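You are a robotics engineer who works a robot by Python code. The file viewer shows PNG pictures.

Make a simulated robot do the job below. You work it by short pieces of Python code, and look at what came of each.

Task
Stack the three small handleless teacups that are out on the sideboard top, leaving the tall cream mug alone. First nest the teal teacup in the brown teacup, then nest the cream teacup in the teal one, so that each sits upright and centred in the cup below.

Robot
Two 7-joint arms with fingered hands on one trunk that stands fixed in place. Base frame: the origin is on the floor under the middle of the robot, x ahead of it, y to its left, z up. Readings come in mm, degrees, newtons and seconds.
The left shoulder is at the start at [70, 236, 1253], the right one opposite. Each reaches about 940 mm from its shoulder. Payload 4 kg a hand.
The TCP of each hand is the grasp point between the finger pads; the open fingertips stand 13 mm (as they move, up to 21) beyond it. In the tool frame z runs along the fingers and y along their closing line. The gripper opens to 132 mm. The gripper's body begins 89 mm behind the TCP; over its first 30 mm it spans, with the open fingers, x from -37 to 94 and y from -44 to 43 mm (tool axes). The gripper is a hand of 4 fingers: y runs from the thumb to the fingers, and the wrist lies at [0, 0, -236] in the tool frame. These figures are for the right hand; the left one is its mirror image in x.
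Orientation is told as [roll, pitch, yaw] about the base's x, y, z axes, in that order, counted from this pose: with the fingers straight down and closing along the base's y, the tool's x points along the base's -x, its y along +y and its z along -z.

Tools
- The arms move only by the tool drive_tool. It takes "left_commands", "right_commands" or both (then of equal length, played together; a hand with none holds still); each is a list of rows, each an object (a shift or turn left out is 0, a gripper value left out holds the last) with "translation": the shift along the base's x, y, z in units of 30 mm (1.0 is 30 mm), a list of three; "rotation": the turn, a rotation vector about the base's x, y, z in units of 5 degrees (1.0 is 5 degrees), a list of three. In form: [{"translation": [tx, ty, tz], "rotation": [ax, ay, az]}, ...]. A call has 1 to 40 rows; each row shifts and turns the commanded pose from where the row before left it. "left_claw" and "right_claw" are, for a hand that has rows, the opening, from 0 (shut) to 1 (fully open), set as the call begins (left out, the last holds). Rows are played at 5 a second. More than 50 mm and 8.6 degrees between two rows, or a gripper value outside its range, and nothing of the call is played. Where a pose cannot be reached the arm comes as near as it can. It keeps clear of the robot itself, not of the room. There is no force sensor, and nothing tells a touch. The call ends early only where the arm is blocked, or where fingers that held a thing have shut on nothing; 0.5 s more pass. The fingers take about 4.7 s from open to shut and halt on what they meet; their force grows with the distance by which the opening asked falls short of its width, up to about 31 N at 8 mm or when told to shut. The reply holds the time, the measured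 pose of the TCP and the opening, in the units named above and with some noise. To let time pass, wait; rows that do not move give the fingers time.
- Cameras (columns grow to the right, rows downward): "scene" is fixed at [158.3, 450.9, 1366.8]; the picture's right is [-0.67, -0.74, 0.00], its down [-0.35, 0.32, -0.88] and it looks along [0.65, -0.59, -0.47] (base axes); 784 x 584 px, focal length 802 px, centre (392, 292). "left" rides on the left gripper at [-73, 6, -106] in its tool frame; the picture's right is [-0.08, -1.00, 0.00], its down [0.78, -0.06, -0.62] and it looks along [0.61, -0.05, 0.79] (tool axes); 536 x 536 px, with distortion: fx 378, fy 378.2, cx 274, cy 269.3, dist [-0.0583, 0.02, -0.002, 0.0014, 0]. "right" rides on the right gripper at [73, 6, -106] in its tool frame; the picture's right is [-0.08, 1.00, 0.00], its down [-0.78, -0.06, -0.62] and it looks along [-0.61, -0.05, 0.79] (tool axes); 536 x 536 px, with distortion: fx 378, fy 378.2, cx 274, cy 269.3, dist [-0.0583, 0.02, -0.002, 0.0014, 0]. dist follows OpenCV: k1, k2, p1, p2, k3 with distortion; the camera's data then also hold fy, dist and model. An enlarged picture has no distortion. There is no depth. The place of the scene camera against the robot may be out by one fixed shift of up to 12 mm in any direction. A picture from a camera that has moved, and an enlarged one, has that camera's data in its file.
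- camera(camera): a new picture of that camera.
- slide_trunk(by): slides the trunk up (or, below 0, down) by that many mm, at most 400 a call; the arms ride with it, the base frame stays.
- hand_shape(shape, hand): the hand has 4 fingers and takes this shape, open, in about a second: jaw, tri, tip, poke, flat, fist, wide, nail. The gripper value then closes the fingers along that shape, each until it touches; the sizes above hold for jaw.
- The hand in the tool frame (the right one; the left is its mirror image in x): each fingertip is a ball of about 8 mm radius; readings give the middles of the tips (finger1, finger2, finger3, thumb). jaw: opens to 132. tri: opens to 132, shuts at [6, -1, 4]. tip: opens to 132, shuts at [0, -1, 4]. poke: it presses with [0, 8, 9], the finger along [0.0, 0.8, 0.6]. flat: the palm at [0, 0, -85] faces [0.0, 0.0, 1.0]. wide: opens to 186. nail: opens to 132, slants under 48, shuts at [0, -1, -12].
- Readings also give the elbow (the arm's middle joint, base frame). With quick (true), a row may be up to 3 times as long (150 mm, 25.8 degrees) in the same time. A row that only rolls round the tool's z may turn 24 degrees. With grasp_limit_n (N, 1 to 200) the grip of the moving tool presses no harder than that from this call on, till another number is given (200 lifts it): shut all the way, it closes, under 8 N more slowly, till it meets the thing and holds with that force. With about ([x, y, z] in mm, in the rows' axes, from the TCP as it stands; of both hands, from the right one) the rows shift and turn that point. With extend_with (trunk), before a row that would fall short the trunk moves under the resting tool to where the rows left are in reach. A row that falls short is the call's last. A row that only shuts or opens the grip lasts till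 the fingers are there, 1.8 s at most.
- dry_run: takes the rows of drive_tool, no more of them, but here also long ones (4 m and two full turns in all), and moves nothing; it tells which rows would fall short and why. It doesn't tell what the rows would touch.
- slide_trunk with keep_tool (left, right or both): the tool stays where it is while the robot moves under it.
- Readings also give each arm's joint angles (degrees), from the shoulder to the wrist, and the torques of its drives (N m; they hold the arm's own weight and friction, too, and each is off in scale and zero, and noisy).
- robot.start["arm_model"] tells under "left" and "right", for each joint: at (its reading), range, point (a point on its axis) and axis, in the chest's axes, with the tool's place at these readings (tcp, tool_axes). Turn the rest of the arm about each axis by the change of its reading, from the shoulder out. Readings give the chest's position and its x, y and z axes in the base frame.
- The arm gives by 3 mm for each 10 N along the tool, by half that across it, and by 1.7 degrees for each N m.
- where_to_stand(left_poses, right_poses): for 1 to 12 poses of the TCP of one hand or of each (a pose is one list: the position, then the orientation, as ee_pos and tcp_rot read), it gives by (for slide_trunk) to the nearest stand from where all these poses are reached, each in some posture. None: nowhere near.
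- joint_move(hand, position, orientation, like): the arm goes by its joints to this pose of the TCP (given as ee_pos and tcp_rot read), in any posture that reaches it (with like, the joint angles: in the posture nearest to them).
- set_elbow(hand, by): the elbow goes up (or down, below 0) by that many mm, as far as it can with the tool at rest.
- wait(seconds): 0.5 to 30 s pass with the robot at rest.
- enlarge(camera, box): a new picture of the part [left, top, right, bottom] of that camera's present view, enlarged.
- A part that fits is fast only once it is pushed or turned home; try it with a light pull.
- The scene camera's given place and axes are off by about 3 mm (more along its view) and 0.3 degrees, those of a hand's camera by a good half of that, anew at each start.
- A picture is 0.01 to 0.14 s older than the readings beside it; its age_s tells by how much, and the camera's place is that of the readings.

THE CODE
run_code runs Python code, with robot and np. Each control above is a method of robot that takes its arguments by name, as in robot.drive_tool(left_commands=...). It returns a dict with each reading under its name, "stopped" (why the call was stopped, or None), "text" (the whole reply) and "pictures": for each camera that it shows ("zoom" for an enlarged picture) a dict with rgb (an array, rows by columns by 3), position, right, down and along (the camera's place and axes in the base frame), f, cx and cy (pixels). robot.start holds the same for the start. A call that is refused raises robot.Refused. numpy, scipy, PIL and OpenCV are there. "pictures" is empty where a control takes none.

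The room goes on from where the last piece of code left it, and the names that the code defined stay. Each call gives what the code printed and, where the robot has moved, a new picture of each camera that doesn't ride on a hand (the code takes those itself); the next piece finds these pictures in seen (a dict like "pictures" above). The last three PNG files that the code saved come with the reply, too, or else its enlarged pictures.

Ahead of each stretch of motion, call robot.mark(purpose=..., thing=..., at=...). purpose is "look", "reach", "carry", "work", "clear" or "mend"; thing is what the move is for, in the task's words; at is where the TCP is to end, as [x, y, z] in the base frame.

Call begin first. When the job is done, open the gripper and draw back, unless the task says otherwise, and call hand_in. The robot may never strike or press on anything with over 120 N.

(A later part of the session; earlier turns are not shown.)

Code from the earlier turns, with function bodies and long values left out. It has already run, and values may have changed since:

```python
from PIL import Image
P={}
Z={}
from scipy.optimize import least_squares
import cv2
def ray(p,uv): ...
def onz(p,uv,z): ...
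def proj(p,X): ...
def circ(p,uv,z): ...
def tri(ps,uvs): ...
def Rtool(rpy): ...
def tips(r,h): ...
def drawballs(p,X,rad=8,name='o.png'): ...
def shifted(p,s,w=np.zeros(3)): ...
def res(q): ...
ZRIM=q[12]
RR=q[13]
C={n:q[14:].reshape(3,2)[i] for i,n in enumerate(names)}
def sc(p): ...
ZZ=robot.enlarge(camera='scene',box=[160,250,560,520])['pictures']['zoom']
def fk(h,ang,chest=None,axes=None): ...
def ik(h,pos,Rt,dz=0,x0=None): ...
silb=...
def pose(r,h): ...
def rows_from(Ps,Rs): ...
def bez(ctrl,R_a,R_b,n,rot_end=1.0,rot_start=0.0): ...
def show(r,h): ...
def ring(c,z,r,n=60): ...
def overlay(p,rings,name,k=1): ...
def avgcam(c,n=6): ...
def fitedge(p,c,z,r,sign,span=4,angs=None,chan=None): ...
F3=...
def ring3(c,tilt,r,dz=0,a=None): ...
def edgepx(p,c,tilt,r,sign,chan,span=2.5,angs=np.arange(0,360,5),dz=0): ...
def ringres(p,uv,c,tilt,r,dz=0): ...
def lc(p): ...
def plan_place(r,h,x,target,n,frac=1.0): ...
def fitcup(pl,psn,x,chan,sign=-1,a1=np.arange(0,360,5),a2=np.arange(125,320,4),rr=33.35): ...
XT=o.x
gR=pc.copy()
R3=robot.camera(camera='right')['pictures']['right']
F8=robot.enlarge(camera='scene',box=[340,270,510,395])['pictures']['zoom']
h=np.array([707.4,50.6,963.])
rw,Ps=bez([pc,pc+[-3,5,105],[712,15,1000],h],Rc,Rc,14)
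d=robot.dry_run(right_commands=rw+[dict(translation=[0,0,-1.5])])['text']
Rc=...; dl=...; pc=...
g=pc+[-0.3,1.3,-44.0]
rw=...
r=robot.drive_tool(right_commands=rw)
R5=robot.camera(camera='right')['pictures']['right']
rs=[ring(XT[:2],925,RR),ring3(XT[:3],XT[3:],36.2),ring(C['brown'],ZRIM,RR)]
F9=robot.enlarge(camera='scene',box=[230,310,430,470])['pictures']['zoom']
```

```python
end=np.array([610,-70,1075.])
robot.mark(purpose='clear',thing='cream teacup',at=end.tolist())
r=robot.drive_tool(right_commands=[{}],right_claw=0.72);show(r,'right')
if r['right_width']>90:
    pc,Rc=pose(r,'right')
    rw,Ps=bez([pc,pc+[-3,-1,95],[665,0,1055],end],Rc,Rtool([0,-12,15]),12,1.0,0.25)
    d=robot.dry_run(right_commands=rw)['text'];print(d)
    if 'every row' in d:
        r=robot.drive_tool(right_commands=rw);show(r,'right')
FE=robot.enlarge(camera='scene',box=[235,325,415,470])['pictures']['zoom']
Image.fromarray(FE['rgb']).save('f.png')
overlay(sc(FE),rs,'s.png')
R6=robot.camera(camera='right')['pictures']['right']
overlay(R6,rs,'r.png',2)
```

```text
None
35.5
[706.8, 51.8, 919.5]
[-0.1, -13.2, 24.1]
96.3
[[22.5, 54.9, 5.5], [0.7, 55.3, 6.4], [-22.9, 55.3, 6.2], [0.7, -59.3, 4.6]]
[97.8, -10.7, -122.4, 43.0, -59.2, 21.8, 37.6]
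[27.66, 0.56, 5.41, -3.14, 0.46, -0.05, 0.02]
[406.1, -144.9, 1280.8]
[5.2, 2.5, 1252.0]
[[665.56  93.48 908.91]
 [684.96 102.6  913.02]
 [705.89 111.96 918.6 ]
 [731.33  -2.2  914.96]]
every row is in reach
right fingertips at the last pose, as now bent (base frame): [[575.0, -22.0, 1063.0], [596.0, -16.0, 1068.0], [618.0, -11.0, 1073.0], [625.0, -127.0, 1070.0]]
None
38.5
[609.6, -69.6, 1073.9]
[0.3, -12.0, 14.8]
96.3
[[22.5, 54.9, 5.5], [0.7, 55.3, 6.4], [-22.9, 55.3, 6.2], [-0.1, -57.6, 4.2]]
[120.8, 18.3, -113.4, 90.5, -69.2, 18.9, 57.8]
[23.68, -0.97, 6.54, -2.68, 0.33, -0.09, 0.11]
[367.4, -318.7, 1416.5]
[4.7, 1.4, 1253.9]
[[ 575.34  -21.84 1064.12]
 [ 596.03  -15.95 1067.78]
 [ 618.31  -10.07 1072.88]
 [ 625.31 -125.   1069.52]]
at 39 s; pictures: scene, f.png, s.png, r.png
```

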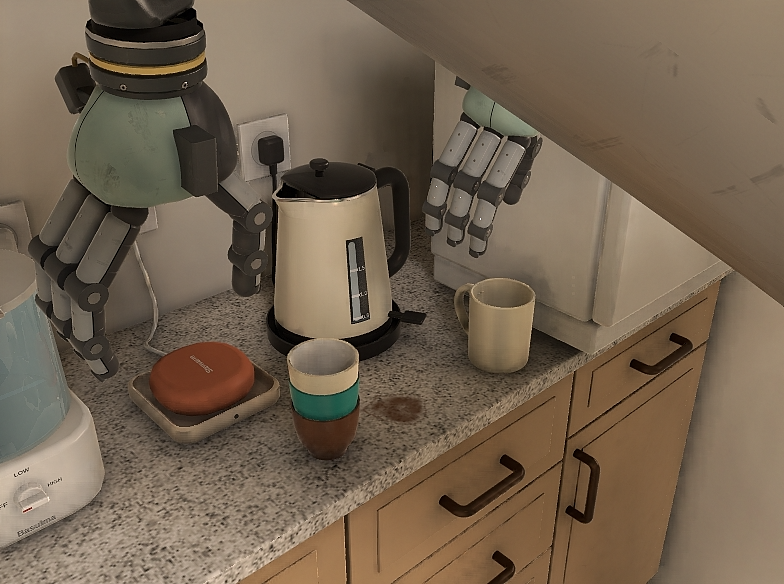

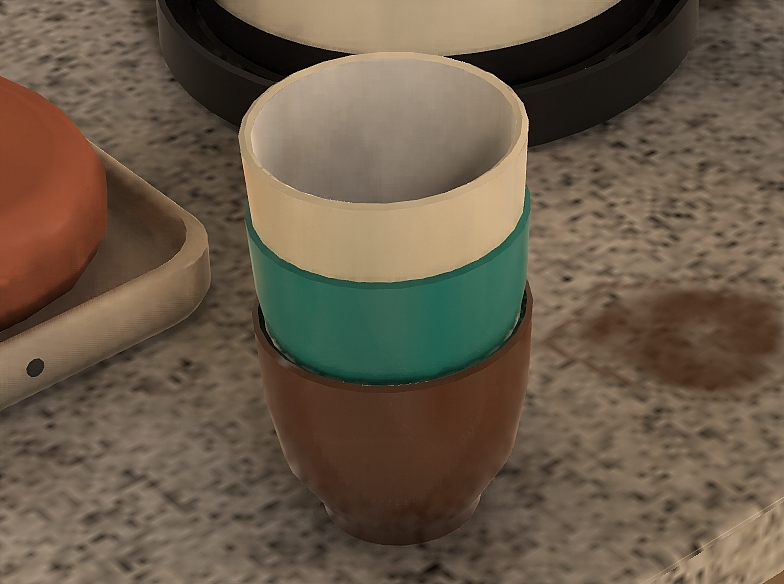

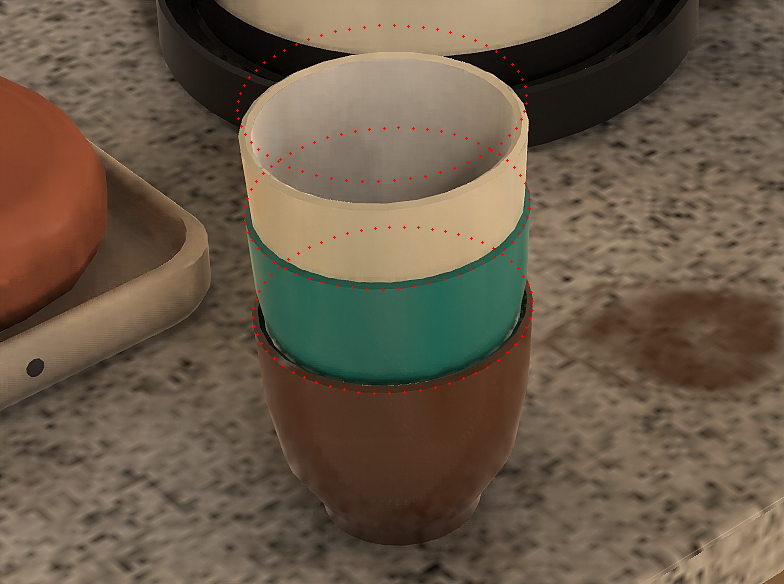

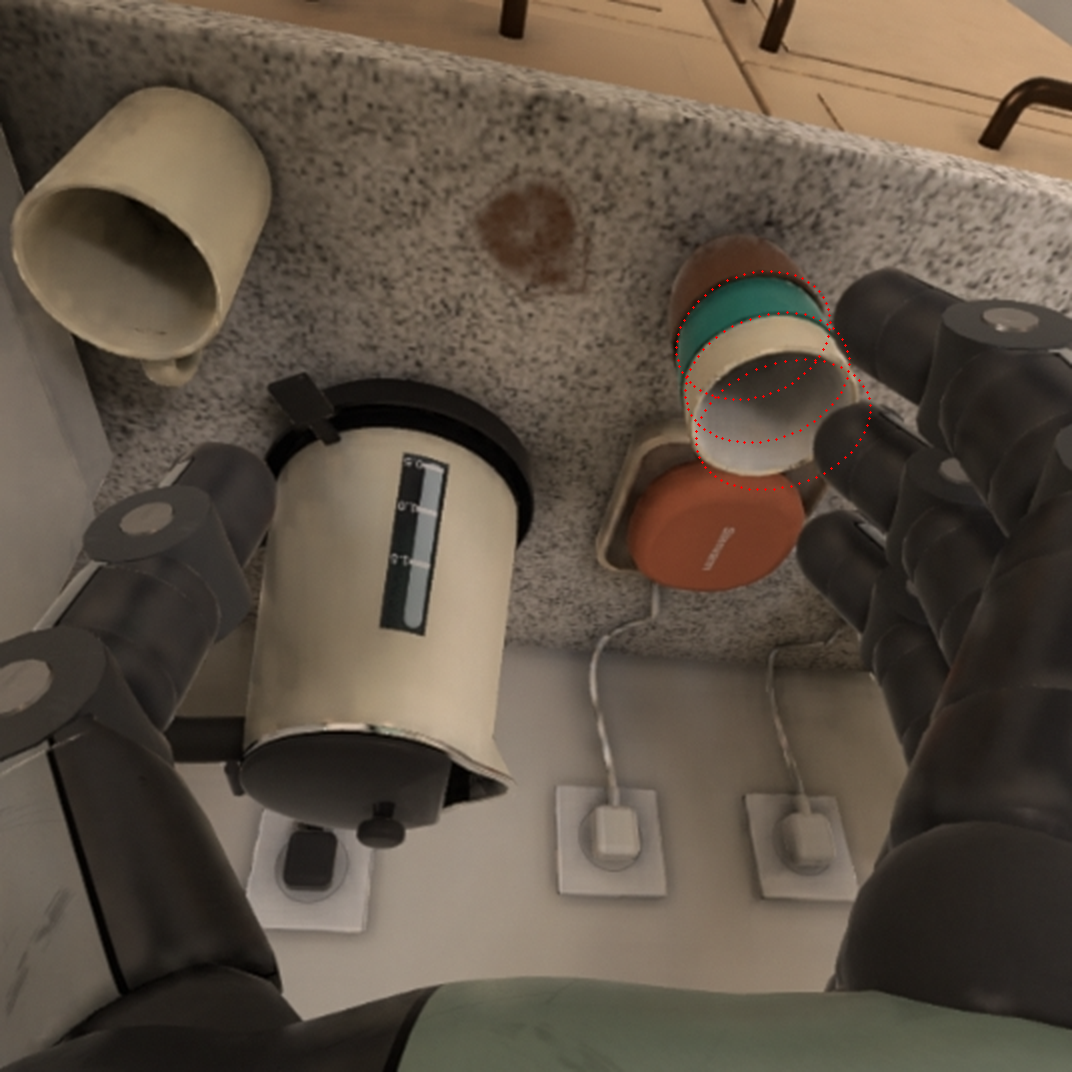

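```python
G=robot.enlarge(camera='scene',box=[258,330,392,430])['pictures']['zoom']
G2=robot.enlarge(camera='right',box=[315,110,445,245])['pictures']['zoom']
Image.fromarray(G['rgb']).save('g.png');Image.fromarray(G2['rgb']).resize((1072,1072),Image.LANCZOS).save('g2.png')
co=np.array([(239,135),(248,105),(285,76),(340,57),(400,52),(460,60),(505,82),(528,118),(520,152),(485,183),(430,204),(370,210),(310,202),(265,180),(245,158)])
o=least_squares(lambda v:np.r_[ringres(sc(FE),co,v[:3],v[3:],36.2),(v[:2]-XT[:2])*.5],[709.4,48.8,917,0,0]);print('cream',o.x,np.std(o.fun));XC=o.x
e=edgepx(sc(G),XT[:3],XT[3:],33.35,-1,[1,-.7,0],angs=np.arange(60,230,4))
print('teal visible inner edge - 33.35:',ringres(sc(G),e,XT[:3],XT[3:],33.35).round(1))
sils=dict(teal=[(174,222),(184,280),(196,330),(220,388),(243,433),(270,460),(297,480),(303,496),(330,517),(380,527),(430,520),(475,500),(505,470),(513,445),(535,415),(552,380),(560,330),(568,275),(567,175)],
cream=[(197,190),(204,295),(218,360),(232,395),(268,440),(275,465),(310,490),(370,503),(430,493),(467,465),(472,447),(516,393),(528,355),(545,295),(555,198)],brown=silb)
for n,s in sils.items():
    sb=np.array(s,float);sd=np.concatenate([np.linspace(sb[i],sb[i+1],10) for i in range(len(sb)-1)])
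    print(n,np.array([np.linalg.norm(onz(sc(Z[n]),sd,800+h)[:,:2]-C[n],axis=1).min() for h in np.arange(0,62,6)]))
overlay(sc(robot.enlarge(camera='scene',box=[370,260,550,390])['pictures']['zoom']),[ring([701.9,-221.3],895.2,39.7)],'m.png')
```

```text
cream [709.29  48.97 917.11  -0.05  -0.33] 0.1951343621786462
teal visible inner edge - 33.35: [ 1.4  1.4  1.1  0.9  1.   0.9  0.6  0.7  0.5  0.4  0.4  0.4  0.3  0.1  0.3  0.  -0.1  0.1 -0.1 -0.1 -0.1  0.   0.  -0.2  0.1 -0.1 -0.1  0.   0.
  0.2  0.1  0.3  0.4  0.3  0.6  0.6  0.7  0.7  0.8  0.9  1.1  1.2  1.2]
teal [20.79 22.82 26.39 29.74 31.66 32.91 34.07 35.02 35.45 35.84 35.93]
cream [20.33 22.79 26.22 29.66 31.62 32.87 34.07 35.02 35.34 35.66 35.92]
brown [20.78 22.8  26.38 29.98 31.75 33.1  34.18 35.   35.47 35.94 36.17]
at 39 s; pictures: g.png, g2.png, m.png
```

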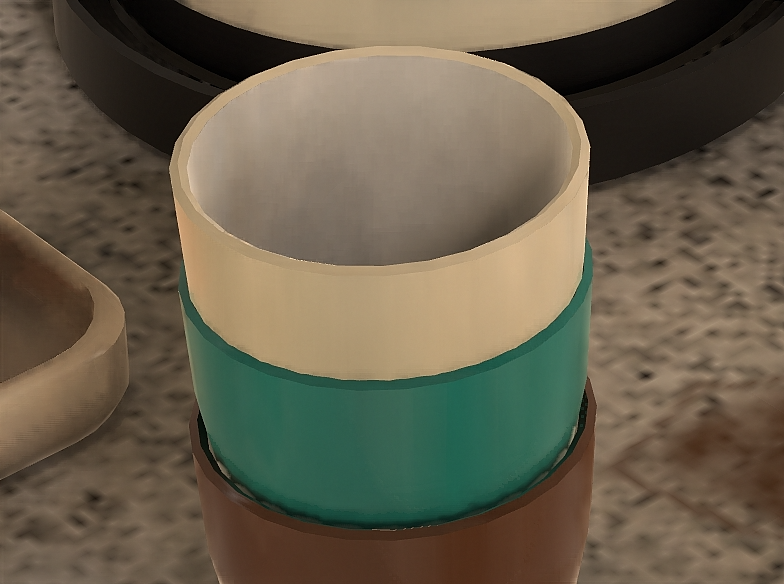

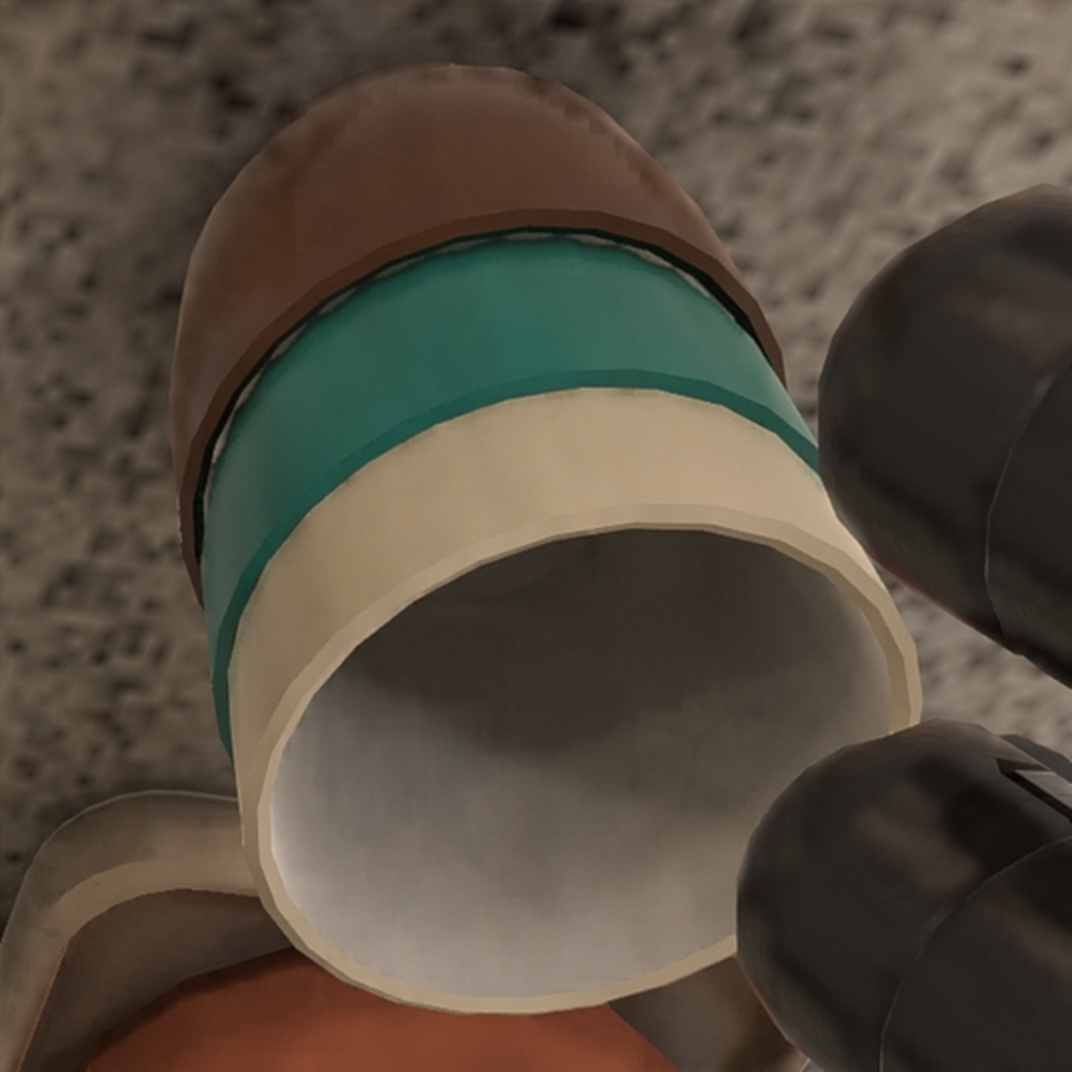

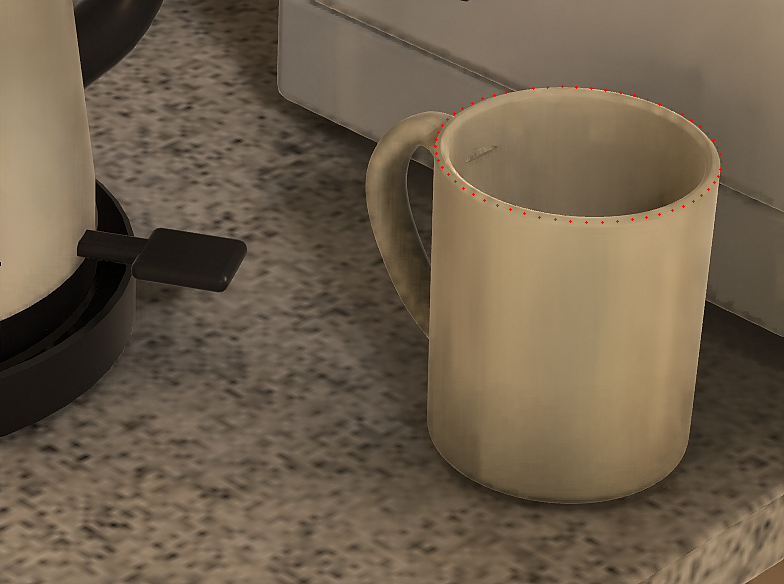

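```python
now=robot.camera(camera='scene')['pictures']['scene']
ZN=robot.enlarge(camera='scene',box=[160,250,560,520])['pictures']['zoom']
FN=robot.enlarge(camera='scene',box=[210,280,450,470])['pictures']['zoom']
def sh(a,b,box):
    l,t,rr,bb=box;f=lambda p:cv2.cvtColor(p['rgb'][t:bb,l:rr],cv2.COLOR_RGB2GRAY).astype(np.float32)
    return cv2.phaseCorrelate(f(a),f(b))
print('warmer label',sh(ZZ,ZN,(40,215,130,290)),'tray corner',sh(ZZ,ZN,(170,235,240,330)),'plug',sh(P['scene'],now,(112,180,160,240)))
Image.fromarray(np.hstack([F3['rgb'][150:520,:260],FN['rgb'][150:520,:260]])).resize((1040,740)).save('cmp.png')
Image.fromarray(np.hstack([P['scene']['rgb'][160:460,90:300],now['rgb'][160:460,90:300]])).resize((1050,750)).save('cmp2.png')
```

```text
warmer label ((-0.005861387169964871, 0.5170950587686391), 0.8909951900906034) tray corner ((-0.0978026328341528, -0.10362418297501108), 0.9253273299998708) plug ((5.955230482129668, -4.479370153138603), 0.02164168357849121)
at 39 s; pictures: cmp.png, cmp2.png
```

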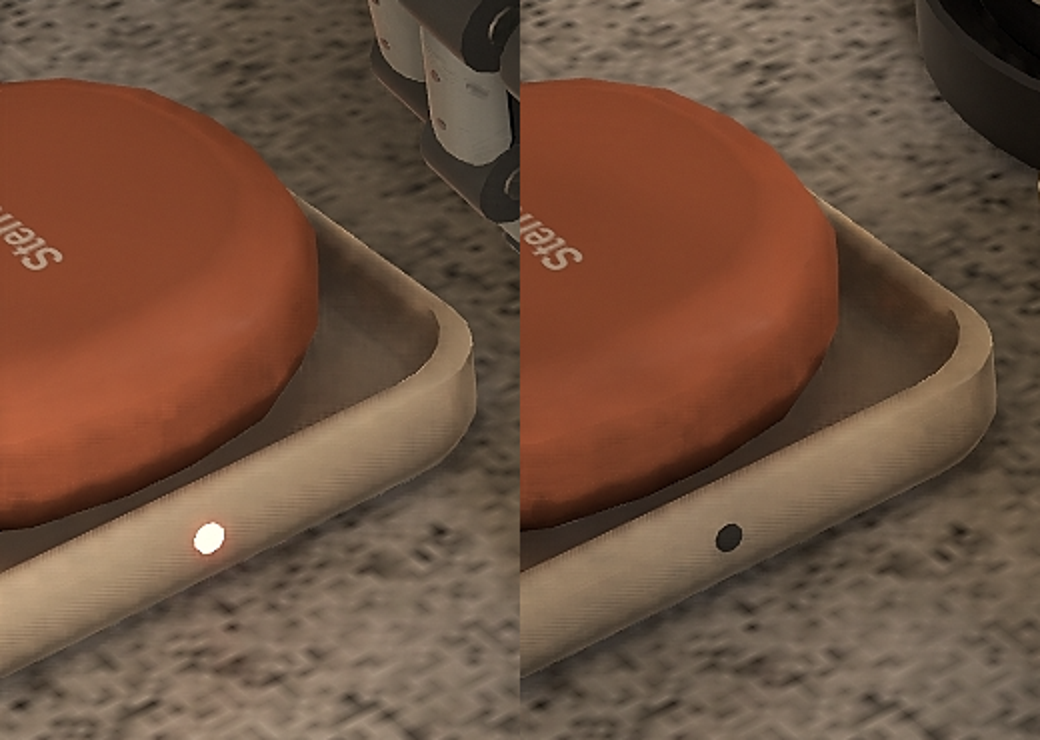

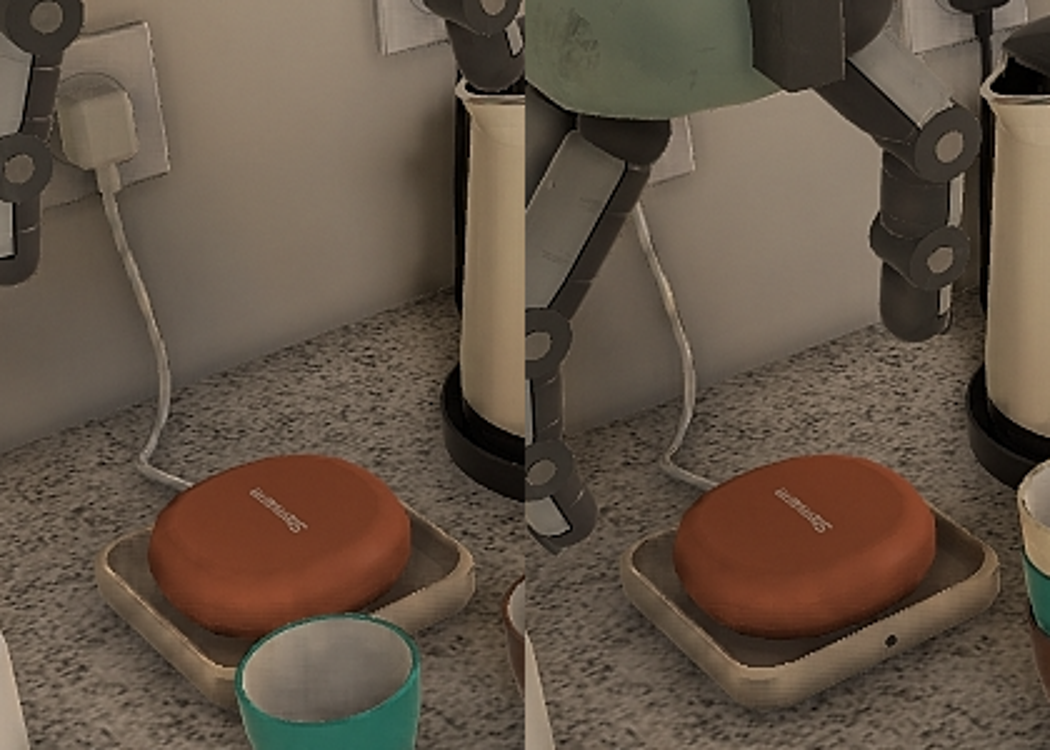

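Request:
hand_in()

```text
Handed in.
```

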